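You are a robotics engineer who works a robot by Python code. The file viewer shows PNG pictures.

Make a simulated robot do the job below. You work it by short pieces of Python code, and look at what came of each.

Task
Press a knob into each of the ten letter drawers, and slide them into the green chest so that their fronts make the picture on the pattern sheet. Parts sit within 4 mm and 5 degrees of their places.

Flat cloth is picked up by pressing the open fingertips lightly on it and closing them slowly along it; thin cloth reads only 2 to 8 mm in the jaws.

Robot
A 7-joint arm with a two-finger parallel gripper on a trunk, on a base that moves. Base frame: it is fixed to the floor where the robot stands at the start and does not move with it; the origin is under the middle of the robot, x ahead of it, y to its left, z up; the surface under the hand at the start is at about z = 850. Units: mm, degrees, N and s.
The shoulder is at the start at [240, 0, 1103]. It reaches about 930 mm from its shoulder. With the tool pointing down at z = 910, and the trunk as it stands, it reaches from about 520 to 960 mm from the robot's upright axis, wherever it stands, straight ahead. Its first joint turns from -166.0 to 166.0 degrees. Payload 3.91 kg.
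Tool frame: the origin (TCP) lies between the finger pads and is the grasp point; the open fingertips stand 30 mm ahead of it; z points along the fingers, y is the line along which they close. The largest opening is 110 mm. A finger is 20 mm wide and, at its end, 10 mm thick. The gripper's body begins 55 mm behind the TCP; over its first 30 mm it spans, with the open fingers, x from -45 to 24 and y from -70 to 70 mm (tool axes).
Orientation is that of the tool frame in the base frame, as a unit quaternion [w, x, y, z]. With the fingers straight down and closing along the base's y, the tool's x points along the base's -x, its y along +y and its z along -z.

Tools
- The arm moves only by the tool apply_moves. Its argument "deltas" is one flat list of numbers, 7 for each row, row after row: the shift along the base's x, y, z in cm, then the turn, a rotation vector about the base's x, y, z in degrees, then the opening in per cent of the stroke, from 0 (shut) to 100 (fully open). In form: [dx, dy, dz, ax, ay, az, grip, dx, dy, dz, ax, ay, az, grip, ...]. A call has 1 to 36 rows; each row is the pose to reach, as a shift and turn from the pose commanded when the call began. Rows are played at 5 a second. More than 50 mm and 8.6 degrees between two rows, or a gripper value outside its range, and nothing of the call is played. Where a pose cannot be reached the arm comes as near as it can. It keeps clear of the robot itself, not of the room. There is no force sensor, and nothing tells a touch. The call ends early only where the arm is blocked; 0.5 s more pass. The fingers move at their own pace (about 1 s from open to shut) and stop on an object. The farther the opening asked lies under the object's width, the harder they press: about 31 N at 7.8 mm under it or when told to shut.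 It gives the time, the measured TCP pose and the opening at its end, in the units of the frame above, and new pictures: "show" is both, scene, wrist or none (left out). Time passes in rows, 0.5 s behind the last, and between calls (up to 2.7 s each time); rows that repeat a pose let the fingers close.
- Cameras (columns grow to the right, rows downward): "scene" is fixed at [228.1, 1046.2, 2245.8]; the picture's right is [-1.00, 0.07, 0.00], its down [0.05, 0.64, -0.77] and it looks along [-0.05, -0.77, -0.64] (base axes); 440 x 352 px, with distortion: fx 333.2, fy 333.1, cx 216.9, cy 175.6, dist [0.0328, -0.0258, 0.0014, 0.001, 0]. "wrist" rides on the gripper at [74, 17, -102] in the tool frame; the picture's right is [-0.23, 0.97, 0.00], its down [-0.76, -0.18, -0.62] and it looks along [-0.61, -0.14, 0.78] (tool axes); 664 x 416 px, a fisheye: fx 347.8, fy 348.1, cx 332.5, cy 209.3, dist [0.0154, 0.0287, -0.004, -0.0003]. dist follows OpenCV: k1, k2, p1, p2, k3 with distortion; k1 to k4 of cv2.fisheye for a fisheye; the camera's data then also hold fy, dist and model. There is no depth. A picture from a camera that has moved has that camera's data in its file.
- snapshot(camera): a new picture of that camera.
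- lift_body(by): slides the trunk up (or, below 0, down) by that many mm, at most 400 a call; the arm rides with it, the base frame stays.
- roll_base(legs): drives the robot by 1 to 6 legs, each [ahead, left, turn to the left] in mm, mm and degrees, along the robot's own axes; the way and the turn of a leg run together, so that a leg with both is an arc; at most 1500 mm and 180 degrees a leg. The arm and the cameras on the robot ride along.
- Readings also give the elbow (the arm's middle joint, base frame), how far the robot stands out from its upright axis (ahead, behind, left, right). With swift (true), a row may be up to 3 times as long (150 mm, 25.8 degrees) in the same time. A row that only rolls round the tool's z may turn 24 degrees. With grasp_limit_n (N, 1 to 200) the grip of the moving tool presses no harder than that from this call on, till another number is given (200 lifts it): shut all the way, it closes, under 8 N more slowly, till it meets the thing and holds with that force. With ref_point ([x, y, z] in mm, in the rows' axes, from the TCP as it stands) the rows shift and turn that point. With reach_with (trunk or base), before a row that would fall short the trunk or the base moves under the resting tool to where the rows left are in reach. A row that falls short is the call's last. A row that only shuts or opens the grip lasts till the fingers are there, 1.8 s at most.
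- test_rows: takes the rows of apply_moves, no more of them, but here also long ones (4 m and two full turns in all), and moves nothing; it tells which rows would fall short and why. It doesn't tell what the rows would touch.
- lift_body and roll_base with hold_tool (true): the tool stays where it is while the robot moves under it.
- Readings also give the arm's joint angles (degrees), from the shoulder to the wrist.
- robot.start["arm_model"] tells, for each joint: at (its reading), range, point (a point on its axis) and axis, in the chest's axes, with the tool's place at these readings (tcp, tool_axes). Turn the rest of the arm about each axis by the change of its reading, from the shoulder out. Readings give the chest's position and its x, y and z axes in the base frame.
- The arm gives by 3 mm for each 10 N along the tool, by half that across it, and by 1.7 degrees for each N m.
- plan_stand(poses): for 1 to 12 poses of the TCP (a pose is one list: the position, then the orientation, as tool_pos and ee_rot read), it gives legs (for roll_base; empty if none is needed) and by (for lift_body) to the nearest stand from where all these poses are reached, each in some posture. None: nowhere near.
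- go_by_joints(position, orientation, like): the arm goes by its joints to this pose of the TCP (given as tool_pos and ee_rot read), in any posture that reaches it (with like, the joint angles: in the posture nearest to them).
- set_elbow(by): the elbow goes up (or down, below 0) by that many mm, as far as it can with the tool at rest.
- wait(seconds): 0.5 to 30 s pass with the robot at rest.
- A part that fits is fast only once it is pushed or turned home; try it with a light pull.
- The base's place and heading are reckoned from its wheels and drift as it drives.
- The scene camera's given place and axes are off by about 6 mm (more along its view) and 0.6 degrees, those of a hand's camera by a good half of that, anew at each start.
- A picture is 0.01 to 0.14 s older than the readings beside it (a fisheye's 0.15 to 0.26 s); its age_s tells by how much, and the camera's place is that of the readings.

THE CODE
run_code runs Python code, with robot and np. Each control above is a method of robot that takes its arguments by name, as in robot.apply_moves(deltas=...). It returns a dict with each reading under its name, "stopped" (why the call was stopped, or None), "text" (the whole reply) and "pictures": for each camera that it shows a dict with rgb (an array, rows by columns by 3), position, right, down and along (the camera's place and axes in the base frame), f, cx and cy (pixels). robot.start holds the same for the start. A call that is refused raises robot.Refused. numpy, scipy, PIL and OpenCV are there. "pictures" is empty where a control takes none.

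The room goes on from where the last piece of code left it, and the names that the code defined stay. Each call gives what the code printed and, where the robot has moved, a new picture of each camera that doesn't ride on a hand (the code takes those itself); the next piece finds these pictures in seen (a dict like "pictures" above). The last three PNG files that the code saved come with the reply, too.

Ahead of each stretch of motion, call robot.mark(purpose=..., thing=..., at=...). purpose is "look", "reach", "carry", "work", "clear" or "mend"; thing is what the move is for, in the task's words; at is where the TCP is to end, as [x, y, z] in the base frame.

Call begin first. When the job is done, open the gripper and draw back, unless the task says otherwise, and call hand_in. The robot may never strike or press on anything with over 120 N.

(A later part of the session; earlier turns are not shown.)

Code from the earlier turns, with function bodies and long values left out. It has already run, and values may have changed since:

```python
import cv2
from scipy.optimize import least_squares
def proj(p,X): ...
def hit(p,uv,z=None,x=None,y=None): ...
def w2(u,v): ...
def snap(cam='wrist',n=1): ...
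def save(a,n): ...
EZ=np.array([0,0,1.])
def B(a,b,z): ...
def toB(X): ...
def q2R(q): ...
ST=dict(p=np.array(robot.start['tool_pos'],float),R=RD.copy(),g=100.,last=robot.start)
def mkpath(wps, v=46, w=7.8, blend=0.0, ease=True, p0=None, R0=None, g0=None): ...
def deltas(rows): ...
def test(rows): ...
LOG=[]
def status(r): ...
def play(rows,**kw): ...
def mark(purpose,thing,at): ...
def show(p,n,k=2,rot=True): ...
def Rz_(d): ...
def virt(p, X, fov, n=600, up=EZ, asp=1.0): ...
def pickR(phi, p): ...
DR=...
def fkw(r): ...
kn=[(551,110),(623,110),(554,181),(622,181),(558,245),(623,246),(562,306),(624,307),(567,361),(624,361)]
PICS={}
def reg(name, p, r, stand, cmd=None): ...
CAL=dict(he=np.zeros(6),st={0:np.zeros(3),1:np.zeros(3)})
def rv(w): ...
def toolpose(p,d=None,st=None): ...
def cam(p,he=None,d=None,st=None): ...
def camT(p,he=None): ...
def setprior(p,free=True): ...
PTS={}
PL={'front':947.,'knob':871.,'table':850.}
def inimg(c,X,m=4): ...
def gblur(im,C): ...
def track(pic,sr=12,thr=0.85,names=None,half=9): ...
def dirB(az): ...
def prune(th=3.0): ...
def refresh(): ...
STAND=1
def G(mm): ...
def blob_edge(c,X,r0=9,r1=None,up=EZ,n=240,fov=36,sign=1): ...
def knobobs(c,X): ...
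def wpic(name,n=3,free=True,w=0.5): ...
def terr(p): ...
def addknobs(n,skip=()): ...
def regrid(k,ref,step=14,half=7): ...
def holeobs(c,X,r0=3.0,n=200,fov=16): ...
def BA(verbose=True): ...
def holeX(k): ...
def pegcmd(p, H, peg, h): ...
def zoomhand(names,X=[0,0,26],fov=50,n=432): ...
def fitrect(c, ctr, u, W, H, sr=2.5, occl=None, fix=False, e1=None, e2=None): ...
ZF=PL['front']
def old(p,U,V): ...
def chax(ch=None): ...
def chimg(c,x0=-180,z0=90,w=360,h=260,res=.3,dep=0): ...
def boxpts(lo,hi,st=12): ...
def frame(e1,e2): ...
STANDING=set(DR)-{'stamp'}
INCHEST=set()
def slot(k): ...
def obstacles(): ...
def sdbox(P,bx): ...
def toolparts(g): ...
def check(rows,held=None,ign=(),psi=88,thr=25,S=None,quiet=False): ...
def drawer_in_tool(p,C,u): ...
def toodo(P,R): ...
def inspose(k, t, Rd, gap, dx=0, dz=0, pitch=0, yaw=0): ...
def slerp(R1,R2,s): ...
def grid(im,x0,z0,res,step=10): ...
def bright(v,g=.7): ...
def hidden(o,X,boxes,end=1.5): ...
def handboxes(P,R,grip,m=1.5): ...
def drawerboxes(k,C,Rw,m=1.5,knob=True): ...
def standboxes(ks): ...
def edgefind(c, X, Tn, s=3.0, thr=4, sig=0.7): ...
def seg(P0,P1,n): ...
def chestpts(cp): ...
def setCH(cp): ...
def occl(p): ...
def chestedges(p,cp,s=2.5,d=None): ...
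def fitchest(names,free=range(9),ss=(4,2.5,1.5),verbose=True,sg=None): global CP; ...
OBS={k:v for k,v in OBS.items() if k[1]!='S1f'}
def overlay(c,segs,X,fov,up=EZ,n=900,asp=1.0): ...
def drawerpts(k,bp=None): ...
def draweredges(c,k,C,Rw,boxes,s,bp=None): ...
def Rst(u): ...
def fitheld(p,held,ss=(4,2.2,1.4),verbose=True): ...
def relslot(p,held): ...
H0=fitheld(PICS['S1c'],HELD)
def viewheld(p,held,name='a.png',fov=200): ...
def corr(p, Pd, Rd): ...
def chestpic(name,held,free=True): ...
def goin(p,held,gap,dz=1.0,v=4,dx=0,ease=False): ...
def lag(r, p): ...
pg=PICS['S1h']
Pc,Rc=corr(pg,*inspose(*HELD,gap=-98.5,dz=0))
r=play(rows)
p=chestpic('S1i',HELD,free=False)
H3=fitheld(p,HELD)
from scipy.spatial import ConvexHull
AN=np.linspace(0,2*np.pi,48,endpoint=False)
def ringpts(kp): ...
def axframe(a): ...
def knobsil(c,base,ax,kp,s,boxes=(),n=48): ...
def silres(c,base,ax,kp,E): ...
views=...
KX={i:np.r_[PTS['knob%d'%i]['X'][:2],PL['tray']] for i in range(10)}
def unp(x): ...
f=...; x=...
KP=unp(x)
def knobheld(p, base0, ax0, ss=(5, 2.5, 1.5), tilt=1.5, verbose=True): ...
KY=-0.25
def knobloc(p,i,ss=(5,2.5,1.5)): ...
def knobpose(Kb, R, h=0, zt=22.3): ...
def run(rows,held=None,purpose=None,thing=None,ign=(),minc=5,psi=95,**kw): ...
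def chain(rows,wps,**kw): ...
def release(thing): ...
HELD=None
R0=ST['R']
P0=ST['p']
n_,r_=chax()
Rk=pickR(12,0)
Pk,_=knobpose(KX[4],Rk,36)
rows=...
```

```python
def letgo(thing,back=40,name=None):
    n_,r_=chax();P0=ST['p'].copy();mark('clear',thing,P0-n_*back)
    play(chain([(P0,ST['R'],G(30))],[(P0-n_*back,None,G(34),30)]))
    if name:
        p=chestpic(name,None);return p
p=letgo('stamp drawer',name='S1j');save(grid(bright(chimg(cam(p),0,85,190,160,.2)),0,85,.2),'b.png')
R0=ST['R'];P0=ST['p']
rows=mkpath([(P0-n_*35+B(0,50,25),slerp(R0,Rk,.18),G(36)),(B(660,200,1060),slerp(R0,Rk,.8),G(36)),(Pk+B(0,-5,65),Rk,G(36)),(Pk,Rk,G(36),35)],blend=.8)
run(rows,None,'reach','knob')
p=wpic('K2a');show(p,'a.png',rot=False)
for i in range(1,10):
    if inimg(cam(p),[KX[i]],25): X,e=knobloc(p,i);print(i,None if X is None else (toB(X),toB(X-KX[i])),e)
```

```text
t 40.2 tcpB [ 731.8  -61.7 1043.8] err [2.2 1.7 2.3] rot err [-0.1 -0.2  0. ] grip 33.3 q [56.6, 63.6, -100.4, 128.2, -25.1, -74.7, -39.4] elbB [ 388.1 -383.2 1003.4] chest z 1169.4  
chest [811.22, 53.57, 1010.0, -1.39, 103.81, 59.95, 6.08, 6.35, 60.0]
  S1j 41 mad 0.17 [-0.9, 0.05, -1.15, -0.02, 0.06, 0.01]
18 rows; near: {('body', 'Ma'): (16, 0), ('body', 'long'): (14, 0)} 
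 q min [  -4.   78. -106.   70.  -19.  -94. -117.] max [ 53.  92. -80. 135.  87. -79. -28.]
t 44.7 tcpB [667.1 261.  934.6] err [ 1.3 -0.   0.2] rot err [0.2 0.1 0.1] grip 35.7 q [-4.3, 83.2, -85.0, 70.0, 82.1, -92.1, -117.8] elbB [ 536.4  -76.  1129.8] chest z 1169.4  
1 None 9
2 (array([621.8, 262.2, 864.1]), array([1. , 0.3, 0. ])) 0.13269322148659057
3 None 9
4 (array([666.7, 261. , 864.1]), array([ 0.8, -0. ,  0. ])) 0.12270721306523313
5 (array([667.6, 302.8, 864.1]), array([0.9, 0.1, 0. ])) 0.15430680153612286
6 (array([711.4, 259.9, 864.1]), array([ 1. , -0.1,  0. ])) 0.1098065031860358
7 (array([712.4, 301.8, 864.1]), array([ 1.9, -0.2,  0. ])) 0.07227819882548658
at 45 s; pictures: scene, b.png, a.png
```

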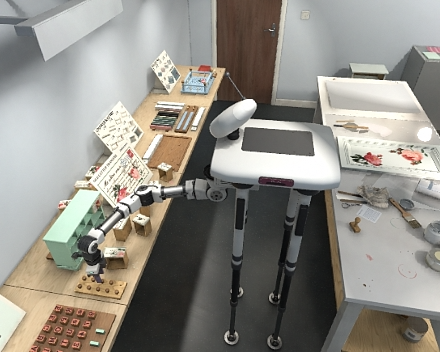

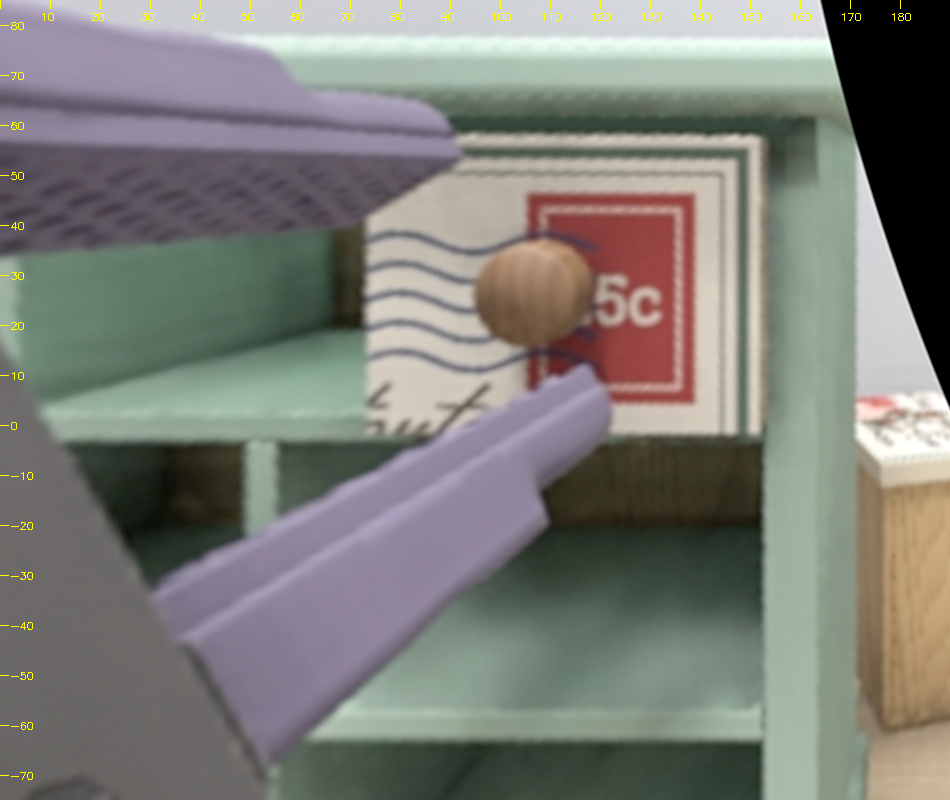

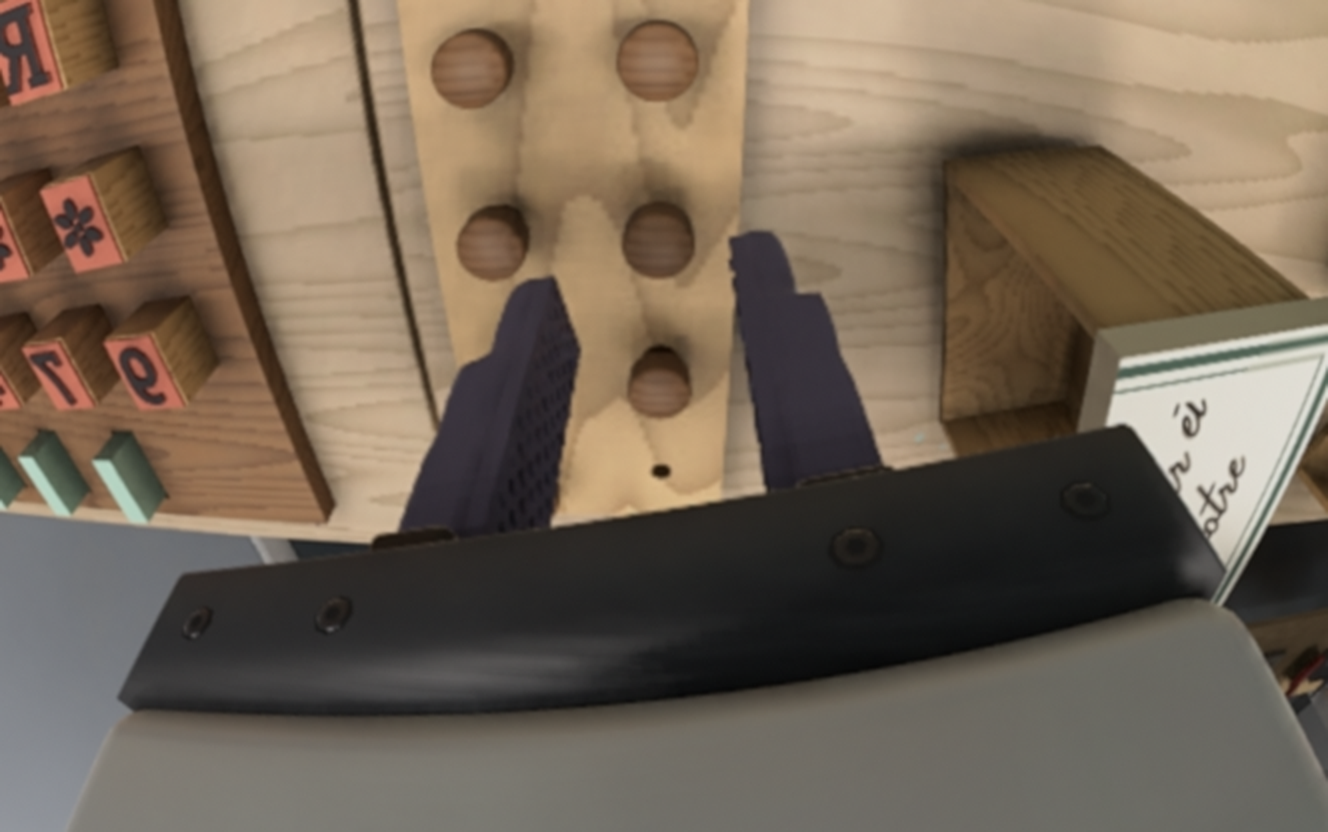

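```python
def gripknob(p,i,R,zt=22.3):
    X,e=knobloc(p,i);assert X is not None and e<.3 and np.linalg.norm(X-KX[i])<5,(X,e)
    Pc,Rc=corr(p,*knobpose(X,R,0,zt));rows=mkpath([(Pc+[0,0,12],Rc,ST['g'],22),(Pc,Rc,ST['g'],12)],blend=.3)
    rows+=[(Pc,Rc,0.)]
    mark('reach','knob',Pc);r=play(rows);KX[i]=X;USED.add(i)
    # tool pose at the grip from the readings, offset as in picture p
    Pr=(2*np.array(r['tool_pos'])+fkw(r)[0]+Pc+(p['p0']-p['raw']['cmd']))/4;Rr=q2R(r['ee_rot'])
    q=dict(p,p0=Pr,R0=Rr);P_,R_=toolpose(q);kb=(X-P_)@R_;ax=R_.T@EZ;print('knob base in tool',kb.round(2).tolist(),'grip',r['grip_width'])
    assert 15<r['grip_width']<18.5
    return kb,ax
USED={0}
def overhole(k,R,kb,h): return toodo(B(DR[k][0],DR[k][1],ZF+h)-R@kb,R)
def fitstand(p,k,ss=(6,3,1.8,1.4),verbose=True,name=None,kb=None):
    c=cam(p);P_,R_=toolpose(p);bx=handboxes(P_,R_,p['grip'])+standboxes(STANDING-{k})
    if kb is not None: bx=bx+[(P_+R_@(kb[0]+kb[1]*7),R_@axframe(kb[1]),np.array([10,10,10]))]
    x=np.array([DR[k][0],DR[k][1],ZF,DR[k][2]]);P,_,lab=drawerpts(k)
    for s in ss:
        idx,uv,nn,w=draweredges(c,k,B(*x[:3]),Rst(x[3]),bx,s)
        def f(y,parts=False):
            e=np.sum((proj(c,B(*y[:3])+P[idx]@Rst(y[3]).T)-uv)*nn,1)
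            return e if parts else np.r_[np.sign(e)*np.sqrt(np.log1p((e*w/(.25*s))**2)),(y[2]-ZF)/.25]
        x=least_squares(f,x).x
    e=f(x,True);L=lab[idx]
    if verbose: print(k,x.round(2).tolist(),{str(l):(int((L==l).sum()),round(float(np.median(e[L==l])),2)) for l in np.unique(L)})
    if name:
        X=B(*x[:3])+P@Rst(x[3]).T;ring=B(*x[:3])+3*np.c_[np.cos(AN[::3]),np.sin(AN[::3]),0*AN[::3]]
        save(overlay(c,[(X[idx],(0,0,255)),(ring,(0,255,0))],B(*x[:3]),150,n=1000,asp=.8),name)
    return x
kb,ax=gripknob(PICS['K2a'],4,Rk)
Ph,_=overhole('Ma',Rk,kb,22);P0=ST['p']
rows=mkpath([(P0+[0,0,22],None,0,18),(P0+[0,0,105]+B(-5,-12,0),None,0),(P0+[0,0,135]+B(-20,-80,0),None,0),(Ph+B(8,45,20),None,0),(Ph,None,0,30)],blend=.6)
run(rows,None,'carry','knob for the "Ma" drawer',ign=[('fingers','tray')])
p=wpic('M2a');KH=knobheld(p,kb,ax);x=fitstand(p,'Ma',name='a.png',kb=KH);save(zoomhand(['S1a','M2a']),'b.png')
```

```text
t 47.0 tcpB [667.5 261.4 897.7] err [ 1.6  1.2 -0.2] rot err [0.1 0.1 0.1] grip 16.2 q [-4.6, 81.2, -87.8, 69.0, 81.0, -89.2, -118.2] elbB [ 532.3  -72.3 1114.3] chest z 1168.3  
knob base in tool [-0.07, -0.02, 33.65] grip 16.2
13 rows; near: {('body', 'rose'): (11, 0)} 
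 q min [  -5.   83.  -89.   69.   83.  -99. -121.] max [  52.   91.  -80.  123.   95.  -88. -112.]
t 50.0 tcpB [ 580.2  -76.5 1009.8] err [ 1.  -1.3  0.6] rot err [ 0.2 -0.   0.1] grip 16.2 q [52.3, 90.1, -82.7, 122.7, 94.0, -96.4, -121.1] elbB [ 428.4 -402.2 1174.9] chest z 1169.1  
knob in hand [-1.2, -0.39, 33.65] tilt 0.5 19 mad 0.23
Ma [579.63, -75.78, 953.32, 72.45] {'bv+1': (14, 0.06), 'fh+1': (19, -0.09), 'fh-1': (8, 0.09), 'fv+1': (16, -0.03), 'lb+1': (13, 0.04), 'lt+1': (13, 1.23)}
at 51 s; pictures: scene, a.png, b.png
```

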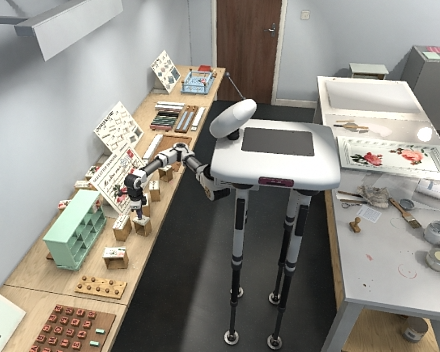

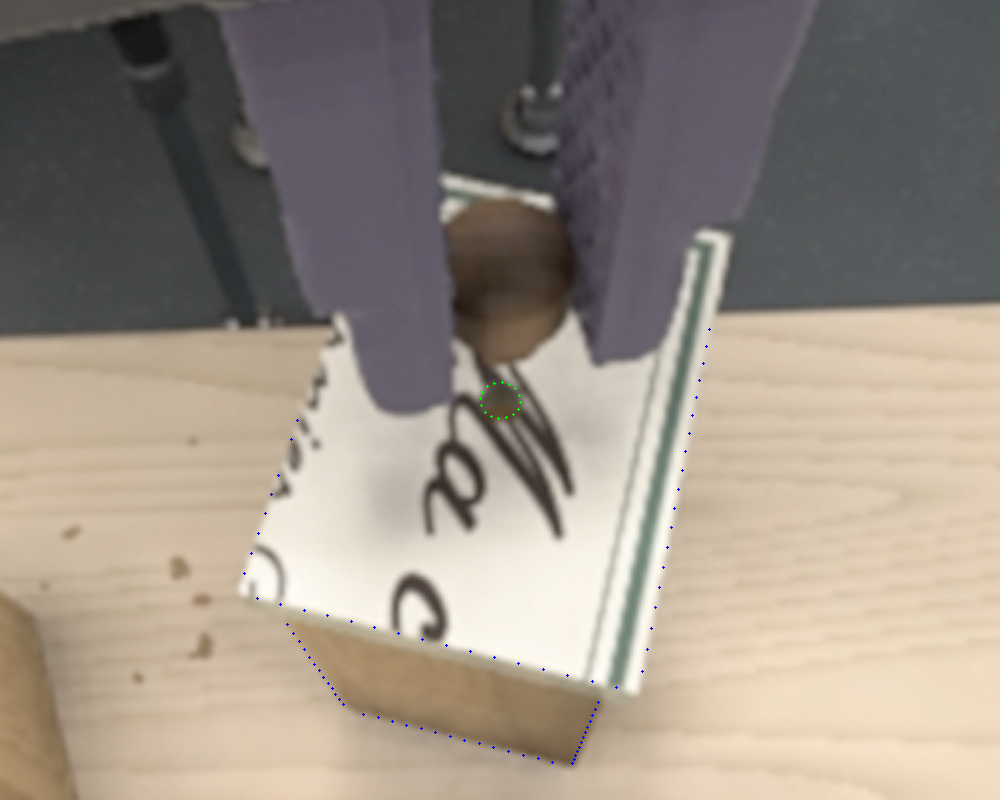

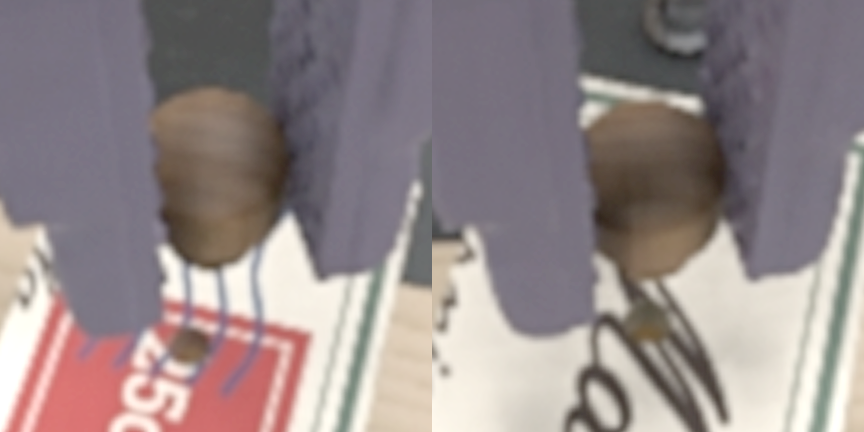

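```python
def knobheld(p,base0,ax0,ss=(5,2.5,1.5),verbose=True):
    ct=camT(p);hb=handboxes(np.zeros(3),np.eye(3),p['grip'],.3);e1=np.cross([0,1.,0],ax0);x=np.zeros(4)
    def pose(x):
        ax=rv([0,x[2],0])@ax0;return base0+(12+x[3])*ax0+e1*x[0]+np.array([0,x[1],0])-12*ax,ax
    for s in ss:
        E=knobsil(ct,*pose(x),KP,s,hb,72)
        def f(y):
            e=silres(ct,*pose(y),KP,E)*E[2]/.5;return np.r_[np.sign(e)*np.sqrt(np.log1p(e*e)),y[0]/.8,(base0[1]+y[1]-KY)/.25,y[2]/.8,y[3]/.5]
        x=least_squares(f,x).x
    if verbose: print('knob in hand',pose(x)[0].round(2).tolist(),'x',x.round(2).tolist(),len(E[0]),'mad %.2f'%np.median(np.abs(silres(ct,*pose(x),KP,E))))
    return pose(x)
def meas(r): return (2*np.array(r['tool_pos'])+fkw(r)[0])/3
def press(p,k,x,KH,thing):
    kb,ax=KH;C=B(*x[:3]);P_,R_=toolpose(p);d=C-(P_+R_@kb);print('hole - knob',toB(d));assert np.hypot(*d[:2])<8
    Hh=Rz_(CAL['st'][STAND][2]);P=ST['p']+Hh.T@d;e0=p['p0']-p['raw']['cmd']
    mark('work','press the knob into the '+thing,P)
    r=play(mkpath([(P+[0,0,10],None,0,7),(P+[0,0,1.2],None,0,3.5)],ease=False))
    ez=(meas(r)-ST['p']-e0)[2];print('held up by %.1f'%ez)
    assert ez<2.3,'peg not in'
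    DR[k]=(x[0],x[1],x[3]);Rd=R_.T@Rst(x[3]);return P,(k,kb.copy(),Rd)
def pressup(P,held,thing,name,lift=22):
    r=play(mkpath([(P-[0,0,5],None,0,3.2)],ease=False));print('pressed, held up by %.1f'%(meas(r)-ST['p'])[2])
    mark('carry',thing,P+[0,0,lift]);play(mkpath([(P+[0,0,lift],None,0,12)]))
    p=wpic(name);STANDING.discard(held[0])
    for kk in PTS:
        if kk.startswith(held[0]): PTS[kk]['live']=False
    h=fitheld(p,held);return p,h
KH=knobheld(PICS['M2a'],kb,ax)
P,HELD=press(PICS['M2a'],'Ma',x,KH,'"Ma" drawer')
p,HELD=pressup(P,HELD,'"Ma" drawer','M2b');show(p,'a.png',rot=False);print(HELD[1])
```

```text
knob in hand [-0.92, -0.27, 33.13] x [0.97, -0.25, 0.58, 0.52] 21 mad 0.19
hole - knob [  0.1  -0.3 -23.2]
t 51.8 tcpB [580.4 -75.1 995.5] err [1.1 0.4 8.3] rot err [ 0.  -0.2 -0. ] grip 16.2 q [52.5, 89.1, -85.0, 123.1, 91.8, -94.8, -121.1] elbB [ 430.  -402.3 1170.9] chest z 1171.3  
held up by 7.6
Traceback (most recent call last):
  File "code51", line 30, in <module>
    P,HELD=press(PICS['M2a'],'Ma',x,KH,'"Ma" drawer')
           ~~~~~^^^^^^^^^^^^^^^^^^^^^^^^^^^^^^^^^^^^^
  File "code51", line 20, in press
    assert ez<2.3,'peg not in'
           ^^^^^^
AssertionError: peg not in
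at 52 s; pictures: scene
```

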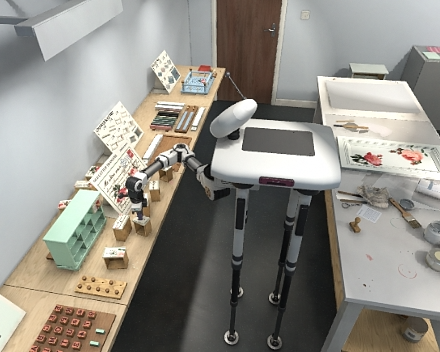

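```python
p=wpic('M2b',free=False);status(ST['last'])
KH2=knobheld(p,*KH);x2=fitstand(p,'Ma',name='a.png',kb=KH2);P_,R_=toolpose(p)
print('hole - knob',toB(B(*x2[:3])-(P_+R_@KH2[0])),'in tool',(B(*x2[:3])-P_)@R_,KH2)
save(zoomhand(['S1b','M2a','M2b'],fov=40),'b.png')
```

```text
t 52.3 tcpB [580.4 -75.  995.4] err [1.  0.5 8.2] rot err [ 0.  -0.2 -0. ] grip 16.3 q [52.5, 89.1, -84.9, 123.1, 91.8, -94.8, -121.1] elbB [ 430.  -402.3 1170.9] chest z 1171.1  
knob in hand [-1.43, -0.44, 33.21] x [0.34, -0.17, -0.79, -0.07] 22 mad 0.40
Ma [580.0, -75.14, 953.73, 72.34] {'bv+1': (14, -0.09), 'fh+1': (17, -0.01), 'fh-1': (8, 0.06), 'fv+1': (15, 0.1), 'fv-1': (1, 0.26), 'lb+1': (13, -0.05), 'lt+1': (4, 1.24)}
hole - knob [ 1.1 -0.7 -7.6] in tool [-0.5  0.4 40.9] (array([-1.4, -0.4, 33.2]), array([ 0.,  0., -1.]))
at 52 s; pictures: scene, a.png, b.png
```

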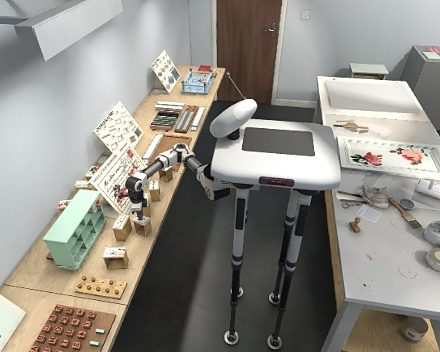

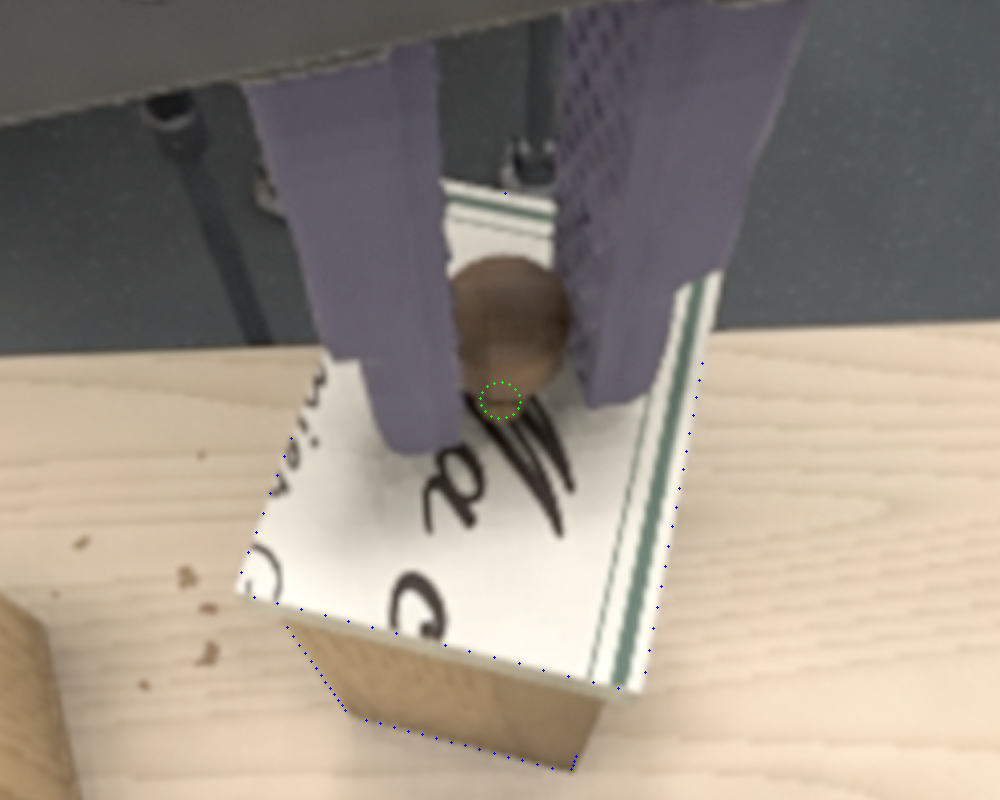

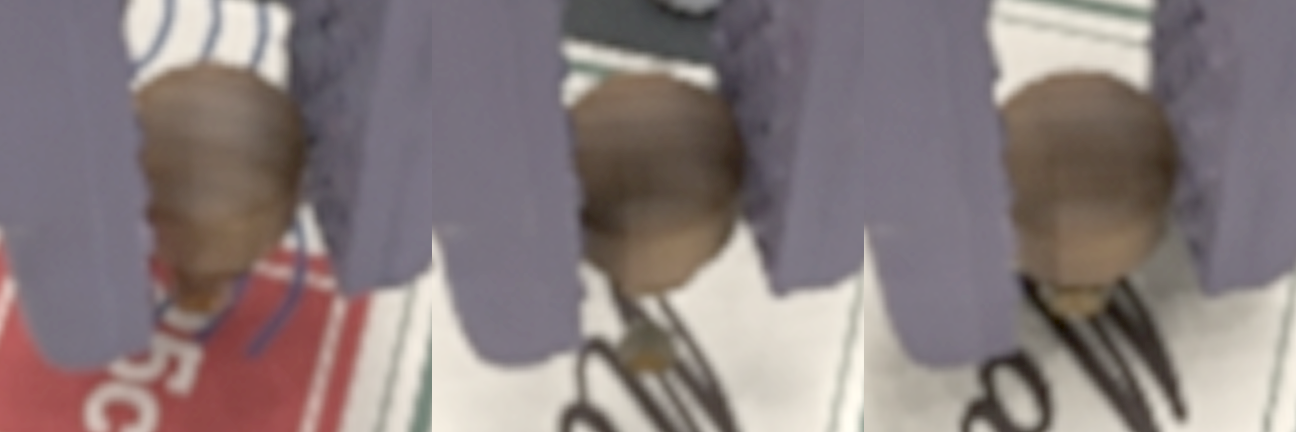

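```python
mark('mend','knob for the "Ma" drawer',ST['p']+[0,0,10.5])
play(mkpath([(ST['p']+B(.6,-.4,10.5),None,0,5)],ease=False))
p=wpic('M2c');status(ST['last'])
KH2=knobheld(p,*KH);x2=fitstand(p,'Ma',kb=KH2);P_,R_=toolpose(p)
print('hole - knob',toB(B(*x2[:3])-(P_+R_@KH2[0])).round(2).tolist(),'in tool',((B(*x2[:3])-P_)@R_).round(2).tolist())
def zoomk(names,KHs,fov=30,n=432):
    o=[]
    for nm,kh in zip(names,KHs):
        v=virt(camT(PICS[nm]),[0,0,28],fov,n,up=np.array([0,0,-1.]));im=bright(v['rgb'],.8).copy()
        F=axframe(kh[1]);pp=np.vstack([ringpts(KP)[::2],ringpts(np.array([2.5,-8]))[::3]])
        for u in proj(v,kh[0]+pp@F.T): cv2.circle(im,(int(round(u[0])),int(round(u[1]))),0,(0,255,0),-1)
        o.append(np.vstack([bright(v['rgb'],.8),im]))
    return np.hstack(o)
save(zoomk(['M2a','M2b','M2c'],[KH,KH2,KH2]),'b.png')
```

```text
t 53.3 tcpB [580.2 -75.4 998.4] err [0.2 0.5 0.7] rot err [ 0.1  0.1 -0.1] grip 16.3 q [52.4, 89.4, -84.3, 123.0, 92.6, -95.4, -121.0] elbB [ 429.9 -401.9 1170.9] chest z 1169.6  
t 53.8 tcpB [580.4 -75.4 998.4] err [0.4 0.5 0.7] rot err [ 0.1  0.1 -0.1] grip 16.3 q [52.4, 89.4, -84.3, 122.9, 92.5, -95.4, -121.0] elbB [ 429.9 -401.9 1170.9] chest z 1169.7  
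knob in hand [-1.17, -0.39, 33.06] x [0.17, -0.12, -0.37, 0.07] 23 mad 0.18
Ma [580.27, -75.95, 953.43, 72.35] {'bv+1': (14, 0.03), 'fh+1': (17, -0.11), 'fh-1': (7, 0.14), 'fv+1': (16, 0.03), 'fv-1': (1, -0.0), 'lb+1': (13, 0.02), 'lt+1': (13, 1.17)}
hole - knob [0.85, -0.76, -11.68] in tool [-0.49, 0.48, 44.74]
at 54 s; pictures: scene, b.png
```

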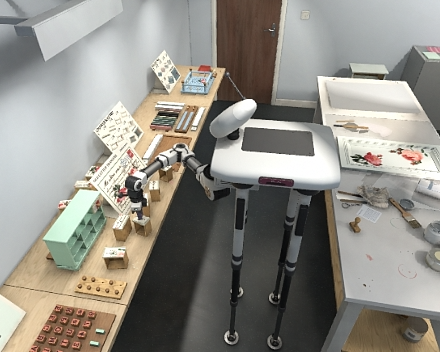

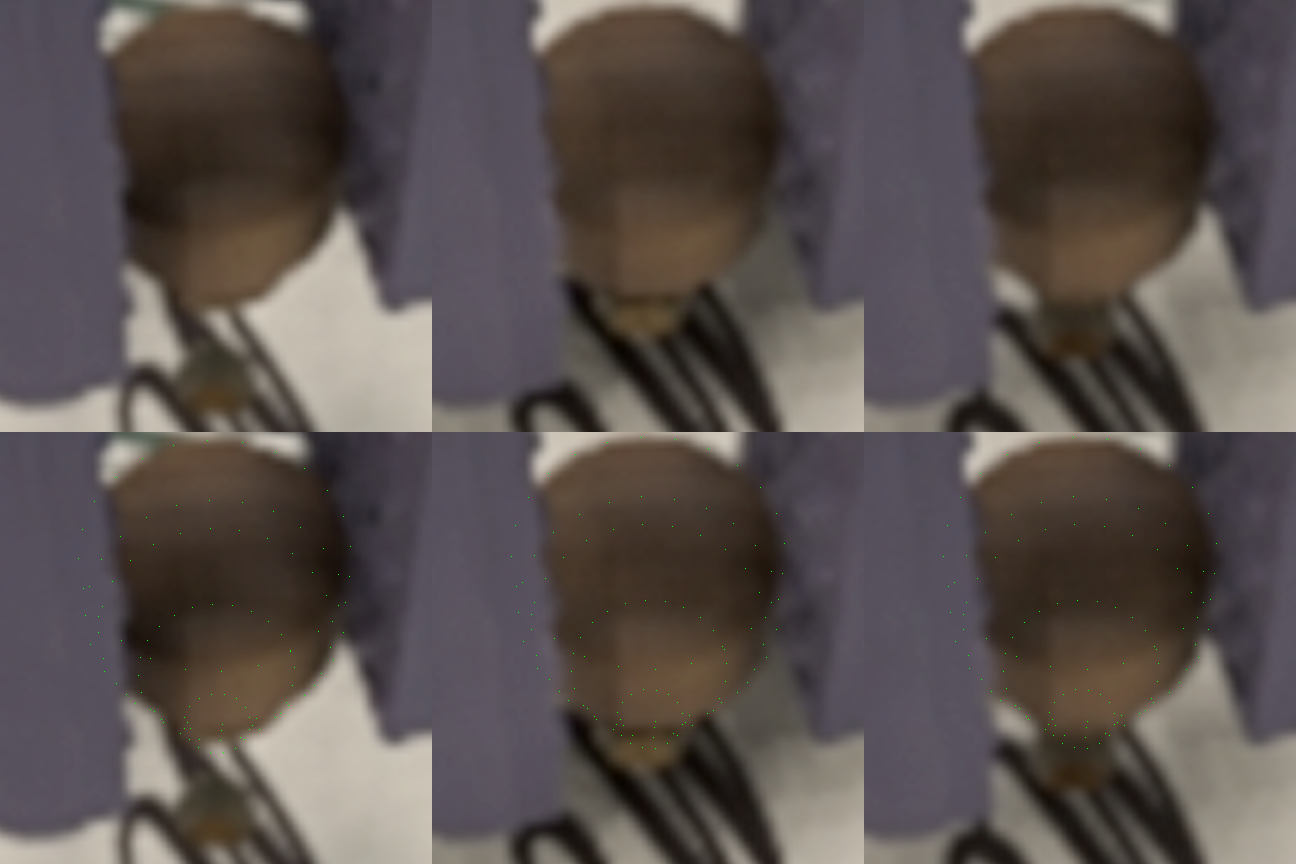

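```python
def tryin(p,k,x,KH,thing,purpose='work',h=4.,bias=(0,0)):
    kb,ax=KH;C=B(*x[:3]);P_,R_=toolpose(p);d=C-(P_+R_@kb)+B(*bias,0);print('hole - knob',toB(d).round(2).tolist());assert np.hypot(*d[:2])<4
    Hh=Rz_(CAL['st'][STAND][2]);P=ST['p']+Hh.T@d;e0=p['p0']-p['raw']['cmd'];h0=-d[2]
    mark(purpose,'press the knob into the '+thing,P)
    rows=[(P+[0,0,z],ST['R'],0.) for z in (max(h0-1,10),9,6.5,h)]
    r=play(rows);ez=(meas(r)-ST['p']-e0)[2];print('held up by %.1f'%ez)
    DR[k]=(x[0],x[1],x[3]);return P,(k,kb.copy(),R_.T@Rst(x[3])),ez
P,HELD,ez=tryin(PICS['M2c'],'Ma',x2,KH2,'"Ma" drawer','mend')
p=wpic('M2d',free=False);KH3=knobheld(p,*KH2);x3=fitstand(p,'Ma',kb=KH3);P_,R_=toolpose(p)
print('hole - knob',toB(B(*x3[:3])-(P_+R_@KH3[0])).round(2).tolist(),'in tool',((B(*x3[:3])-P_)@R_).round(2).tolist())
save(zoomk(['M2b','M2c','M2d'],[KH2,KH2,KH3]),'b.png')
```

```text
hole - knob [0.85, -0.76, -11.68]
t 55.1 tcpB [580.6 -75.9 990.8] err [-0.2  0.7  0.7] rot err [ 0.2  0.1 -0. ] grip 16.3 q [52.5, 88.8, -85.1, 123.0, 91.6, -95.0, -121.3] elbB [ 427.  -403.3 1165.7] chest z 1169.6  
held up by 0.3
knob in hand [-1.32, -0.49, 33.06] x [0.03, -0.1, -0.56, 0.0] 21 mad 0.15
Ma [579.22, -75.66, 953.16, 72.52] {'bv+1': (14, -0.08), 'fh+1': (16, -0.08), 'fh-1': (6, 0.29), 'fv+1': (16, -0.03), 'fv-1': (1, 0.15), 'lb+1': (13, 0.19), 'lt+1': (2, 0.15)}
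hole - knob [0.13, 0.02, -4.65] in tool [-1.19, -0.5, 37.71]
at 56 s; pictures: scene, b.png
```

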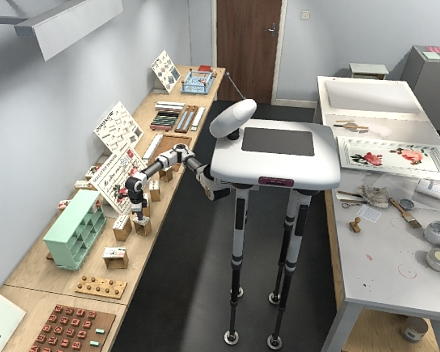

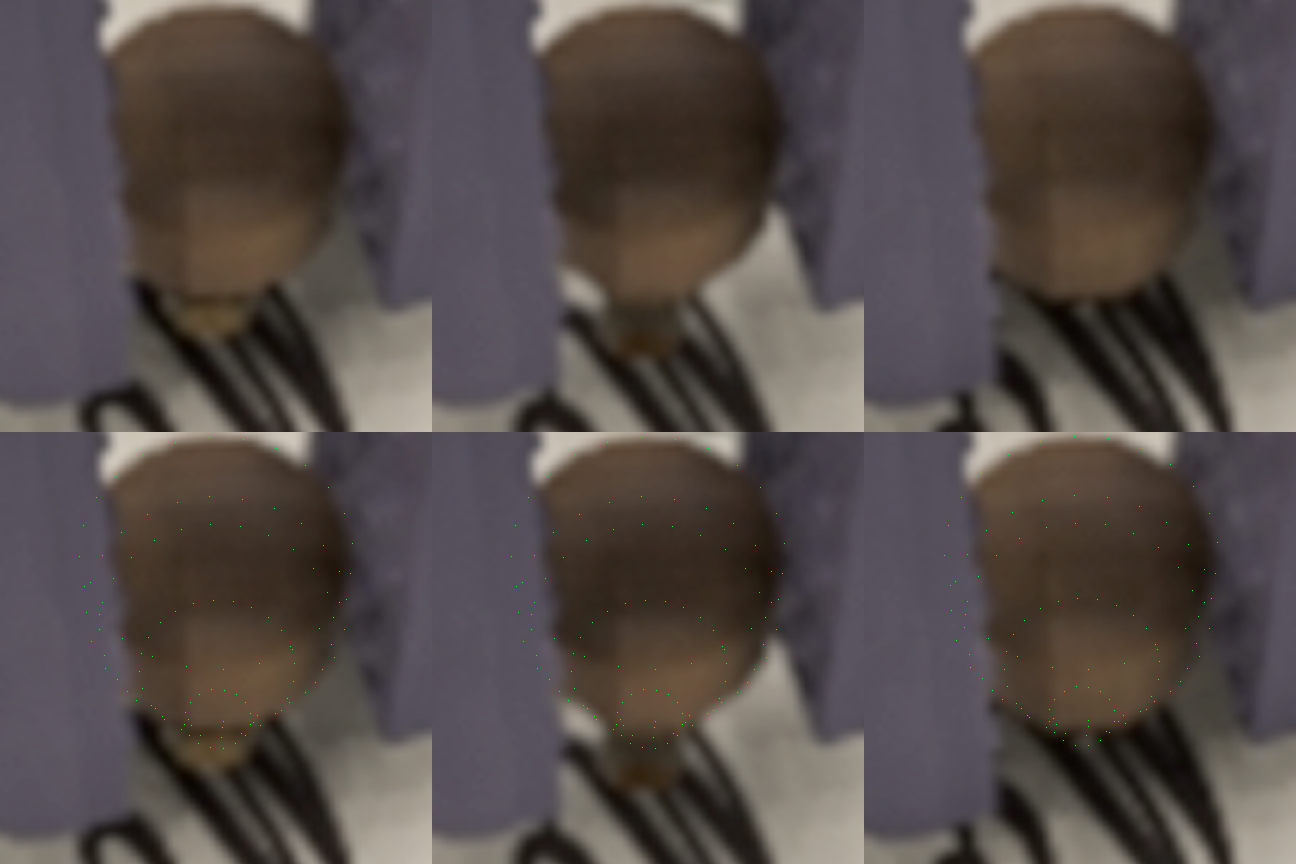

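```python
def pressup(P,held,thing,name,lift=22):
    mark('work','press the knob into the '+thing,P)
    r=play([(P+[0,0,z],ST['R'],0.) for z in (1,-2.5,-5.5)]);print('pressed, held up by %.1f'%(meas(r)-ST['p'])[2],'seat height %.1f'%(meas(r)-P)[2])
    assert (meas(r)-P)[2]<2.5,'not seated'
    mark('carry',thing,P+[0,0,lift]);play(mkpath([(P+[0,0,lift],None,0,12)]))
    p=wpic(name);STANDING.discard(held[0])
    for kk in PTS:
        if kk.startswith(held[0]): PTS[kk]['live']=False
    h=fitheld(p,held);return p,h
HELD=('Ma',KH3[0].copy(),HELD[2])
p,HELD=pressup(P,HELD,'"Ma" drawer','M2e');show(p,'a.png',rot=False);print(HELD[1])
Pi,Ri=inspose(*HELD,gap=14,dz=1.5);R0=ST['R'];P0=ST['p']
wps=[(P0+[0,0,100],R0,0),(B(600,-10,1130),slerp(R0,Ri,.3),0),(B(635,90,1095),slerp(R0,Ri,.68),0),(Pi+B(-6,-15,8),slerp(R0,Ri,.95),0),(Pi,Ri,0)]
rows=mkpath(wps,blend=.8);check(rows,HELD,psi=100);test(rows);
```

```text
t 56.3 tcpB [581.1 -75.7 986.6] err [0.3 0.9 6. ] rot err [ 0.1 -0.1  0.1] grip 16.3 q [52.6, 88.3, -85.8, 123.1, 90.6, -94.6, -121.3] elbB [ 431.5 -403.2 1161.9] chest z 1172.0  
pressed, held up by 6.4 seat height 0.9
t 57.4 tcpB [ 581.2  -76.6 1009. ] err [0.4 0.  0.9] rot err [ 0.2  0.1 -0. ] grip 16.3 q [52.4, 90.5, -83.1, 122.6, 94.1, -95.8, -121.2] elbB [ 430.7 -400.8 1173.3] chest z 1169.8  
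held change [0.14, 0.43, -0.12, 0.62, -1.12, -0.17] {'bv+1': (13, 0.19), 'fh+1': (15, -0.07), 'fh-1': (7, 0.09), 'fv+1': (16, 0.04), 'fv-1': (1, 0.32), 'lb+1': (13, -0.24), 'lt+1': (13, 0.41)}
[-1.4 -0.2 32.9]
18 rows; near: {('held', 'chest'): (8, 17), ('body', 'rose'): (16, 17)} 
 q min [  11.   73.  -99.  116.  -19. -108. -121.] max [ 51.  92. -66. 137. 101. -89. -29.]
every row is in reach
at 58 s; pictures: scene, a.png
```

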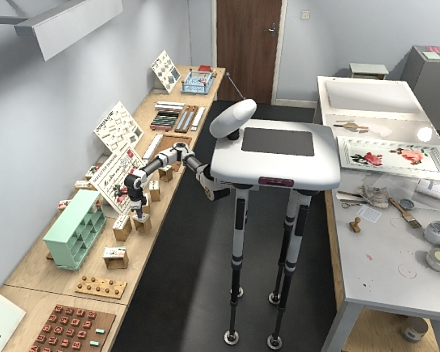

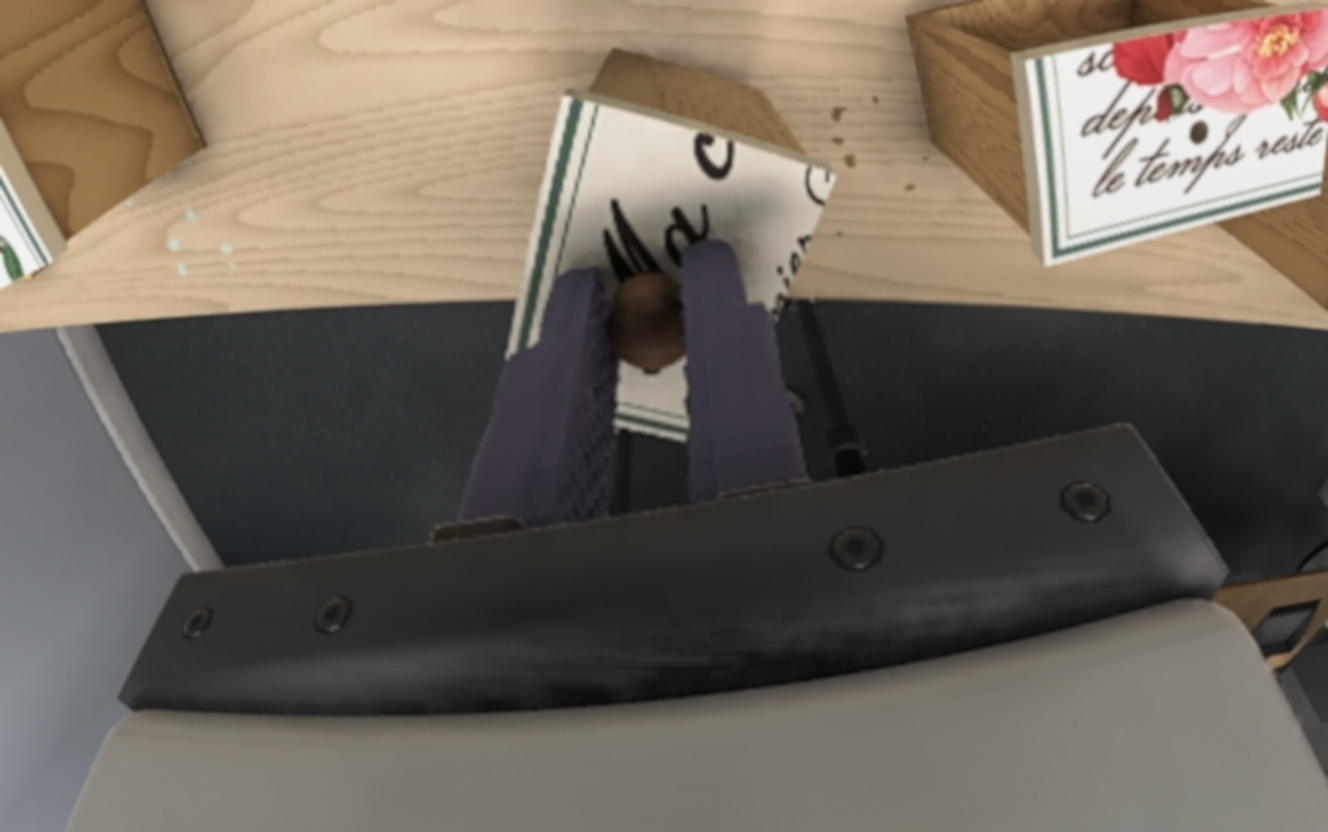

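```python
run(rows,HELD,'carry','"Ma" drawer',psi=100)
p=chestpic('M2f',HELD);HELD=fitheld(p,HELD);b,f=relslot(p,HELD);viewheld(p,HELD,'a.png',260)
```

```text
18 rows; near: {('held', 'chest'): (8, 17), ('body', 'rose'): (16, 17)} 
 q min [  11.   73.  -99.  116.  -19. -108. -121.] max [ 51.  92. -66. 137. 101. -89. -29.]
t 62.0 tcpB [ 662.3  173.7 1041.2] err [-0.9  0.3 -0.9] rot err [-0.2 -0.  -0.2] grip 16.3 q [8.8, 86.1, -105.9, 116.1, -5.6, -111.6, -16.1] elbB [ 542.  -157.6 1124.7] chest z 1159.8  
chest [811.22, 53.57, 1010.0, -1.39, 103.81, 59.95, 6.08, 6.35, 60.0]
  M2f 82 mad 0.16 [-0.33, -0.43, -0.31, -0.07, 0.04, -0.02]
held change [0.08, 0.02, -0.45, -0.5, -0.66, -0.93] {'bv+1': (13, 0.33), 'fh+1': (15, 0.14), 'fh-1': (6, -0.14), 'fv+1': (15, 0.23), 'fv-1': (1, -0.27), 'lb+1': (13, -0.39), 'lt+1': (12, 0.42)}
back (right,up,out) [0.55, -4.15, 15.77] front [1.03, -2.78, 119.7] rot(pitch,yaw,roll) [-0.75, 0.27, 1.24]
at 62 s; pictures: scene, a.png
```

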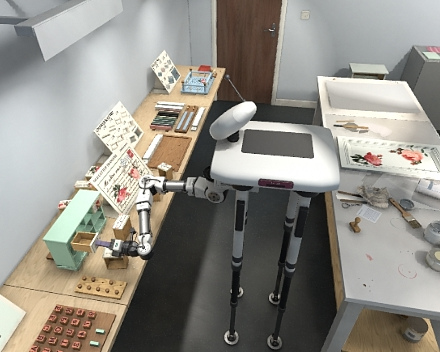

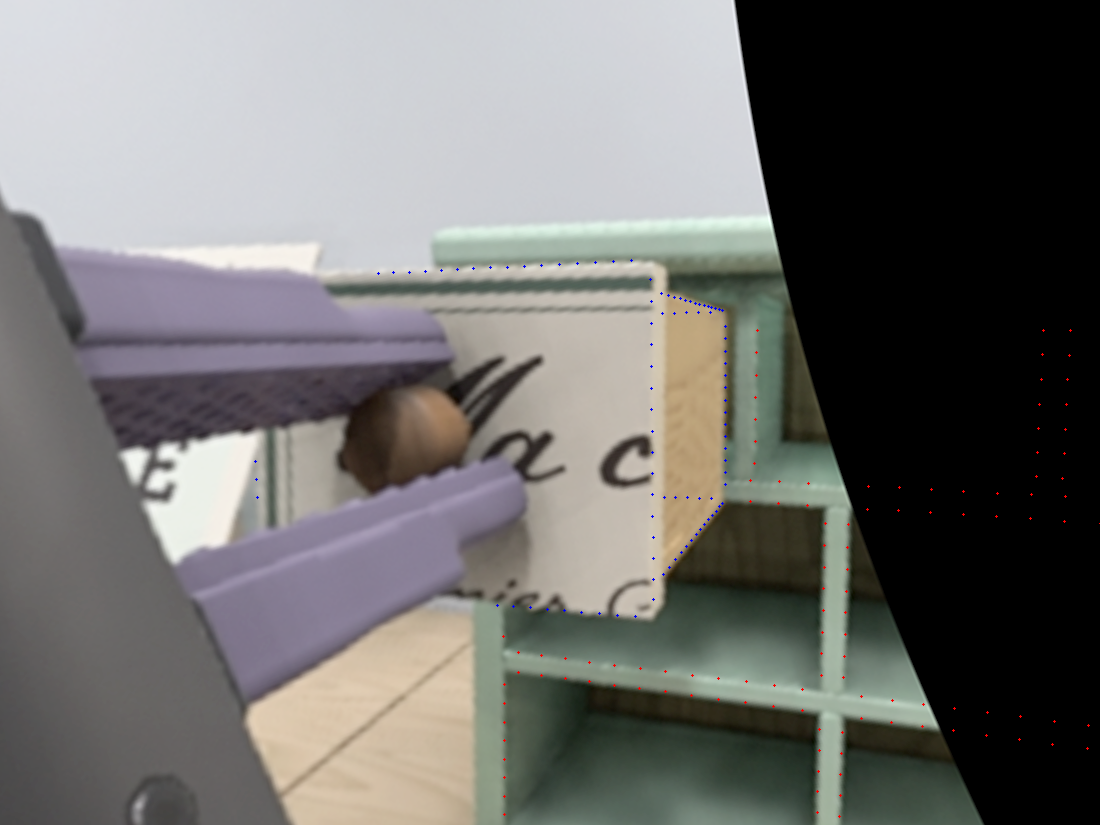

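```python
def lineup(p,held,name,dz=1.3,gap=3.5,fov=240):
    Pc,Rc=corr(p,*inspose(*held,gap=gap,dz=dz));play(mkpath([(Pc,Rc,0,6)]))
    p=chestpic(name,held);held=fitheld(p,held);b,f=relslot(p,held);viewheld(p,held,'a.png',fov);return p,held,b
def slidein(p,held,thing,name,dz=1.3):
    mark('work','slide the '+thing+' into the chest',inspose(*held,gap=-96)[0])
    r=play(goin(p,held,-7,dz=dz,v=3.6));l=lag(r,p);print('lag',l)
    if l[2]>4: raise RuntimeError('caught at the opening')
    rows=goin(p,held,-90,dz=.2,v=20,ease=True)
    Pc,Rc=corr(p,*inspose(*held,gap=-98.3,dz=0));rows=chain(rows,[(Pc,Rc,0,4.5)],ease=False)
    r=play(rows);print('lag',lag(r,p))
    q=chestpic(name,held,free=False);b,f=relslot(q,held);return q,f
mark('carry','"Ma" drawer into the top left opening',inspose(*HELD,gap=3.5)[0])
p,HELD,b=lineup(PICS['M2f'],HELD,'M2g')
if abs(b[0])<.9 and abs(b[1]-1.3)<1.3:
    p,f=slidein(p,HELD,'"Ma" drawer','M2h');show(p,'b.png',rot=False)
```

```text
t 64.2 tcpB [ 675.1  174.5 1045.1] err [-0.3  0.2 -0.7] rot err [-0.1  0.3  0.1] grip 16.3 q [9.2, 86.1, -105.3, 114.4, -6.0, -109.6, -15.6] elbB [ 540.2 -161.9 1127.1] chest z 1159.8  
chest [811.22, 53.57, 1010.0, -1.39, 103.81, 59.95, 6.08, 6.35, 60.0]
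  M2g 85 mad 0.16 [-0.35, -0.38, -0.54, -0.12, 0.06, -0.02]
held change [-0.12, 0.27, -0.25, 0.19, -0.02, -0.41] {'bv+1': (14, 0.37), 'fh+1': (15, -0.12), 'fh-1': (7, -0.09), 'fv+1': (11, 0.32), 'fv-1': (1, -0.29), 'lb+1': (13, -0.35), 'lt+1': (13, 0.35)}
back (right,up,out) [-1.22, 3.63, 2.65] front [-0.68, 3.69, 106.59] rot(pitch,yaw,roll) [-0.03, 0.3, 0.48]
at 65 s; pictures: scene, a.png
```

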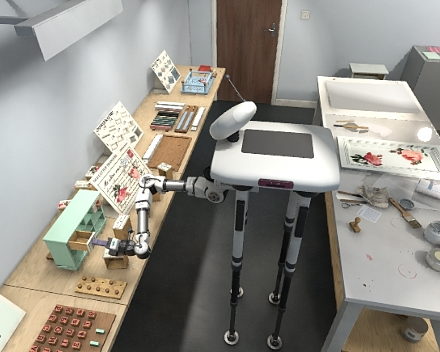

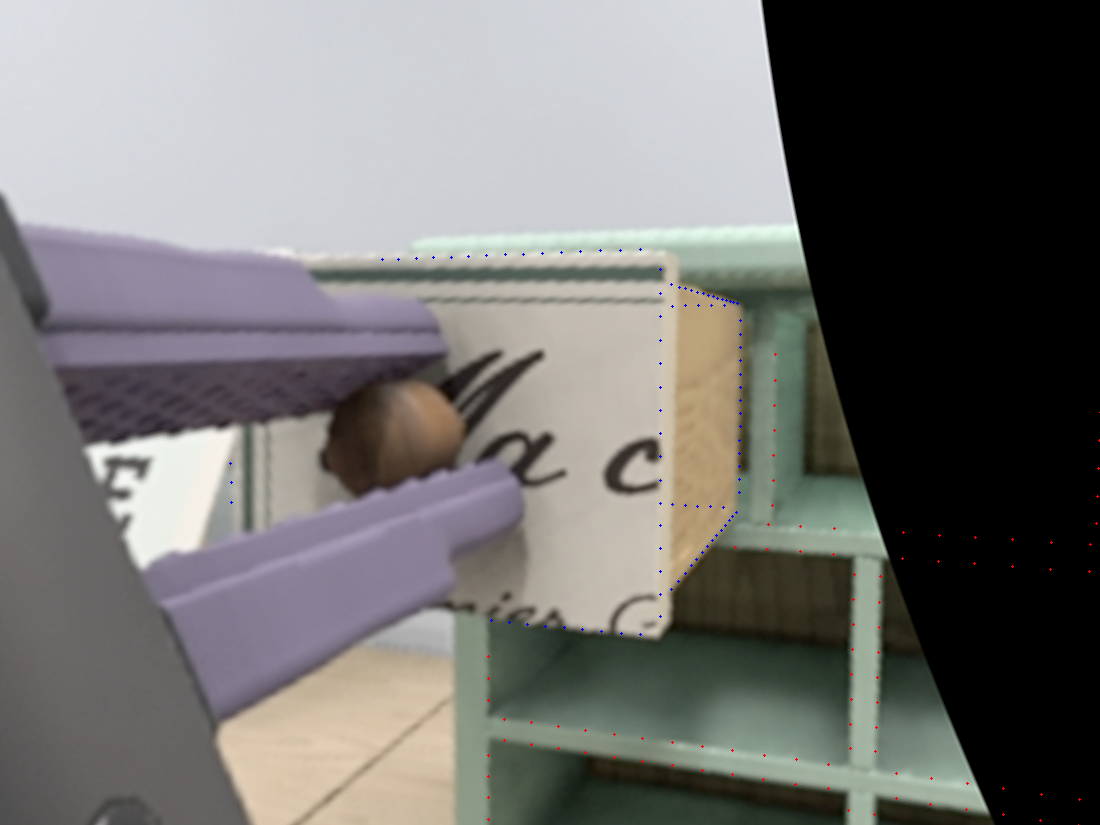

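```python
for r in (LOG[-2],): print(r['tool_pos'])
print(toB(PICS['M2f']['raw']['read']-PICS['M2f']['raw']['cmd']),toB(PICS['M2g']['raw']['read']-PICS['M2g']['raw']['cmd']))
def wpic(name,n=3,free=True,w=0.5):
    for i in range(4):
        r0=ST['last'];ST['last']=robot.wait(seconds=w)
        dp=np.linalg.norm(np.array(ST['last']['tool_pos'])-r0['tool_pos']);dc=abs(ST['last']['chest position'][2]-r0['chest position'][2])
        if dp<0.7 and dc<1.0: break
        print('  still settling %.1f %.1f'%(dp,dc))
    p=snap('wrist',n);reg(name,p,ST['last'],STAND,(ST['p'],ST['R']));setprior(p,free);return p
for i in range(3): HELD=fitheld(p,HELD,ss=(1.5,))
relslot(p,HELD)
save(grid(bright(chimg(cam(p),-105,70,50,85,.07)),-105,70,.07,5),'a.png')
```

```text
[684.5, 14.9, 1041.2]
[-1.6 -0.7 -4.6] [-0.3  0.1 -0.9]
held change [0.0, 0.08, -0.15, 0.03, 0.0, -0.15] {'bv+1': (14, 0.38), 'fh+1': (14, -0.18), 'fh-1': (7, -0.06), 'fv+1': (12, 0.33), 'fv-1': (1, -0.39), 'lb+1': (13, -0.27), 'lt+1': (13, 0.3)}
held change [0.02, 0.02, -0.1, 0.01, -0.0, -0.03] {'bv+1': (14, 0.36), 'fh+1': (14, -0.15), 'fh-1': (7, -0.09), 'fv+1': (12, 0.33), 'fv-1': (1, -0.39), 'lb+1': (13, -0.26), 'lt+1': (13, 0.29)}
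held change [0.01, 0.01, -0.06, 0.0, -0.0, -0.01] {'bv+1': (14, 0.35), 'fh+1': (14, -0.16), 'fh-1': (7, -0.06), 'fv+1': (12, 0.36), 'fv-1': (1, -0.42), 'lb+1': (13, -0.26), 'lt+1': (13, 0.28)}
back (right,up,out) [-1.2, 3.62, 2.97] front [-0.61, 3.62, 106.91] rot(pitch,yaw,roll) [0.0, 0.32, 0.67]
at 65 s; pictures: a.png
```

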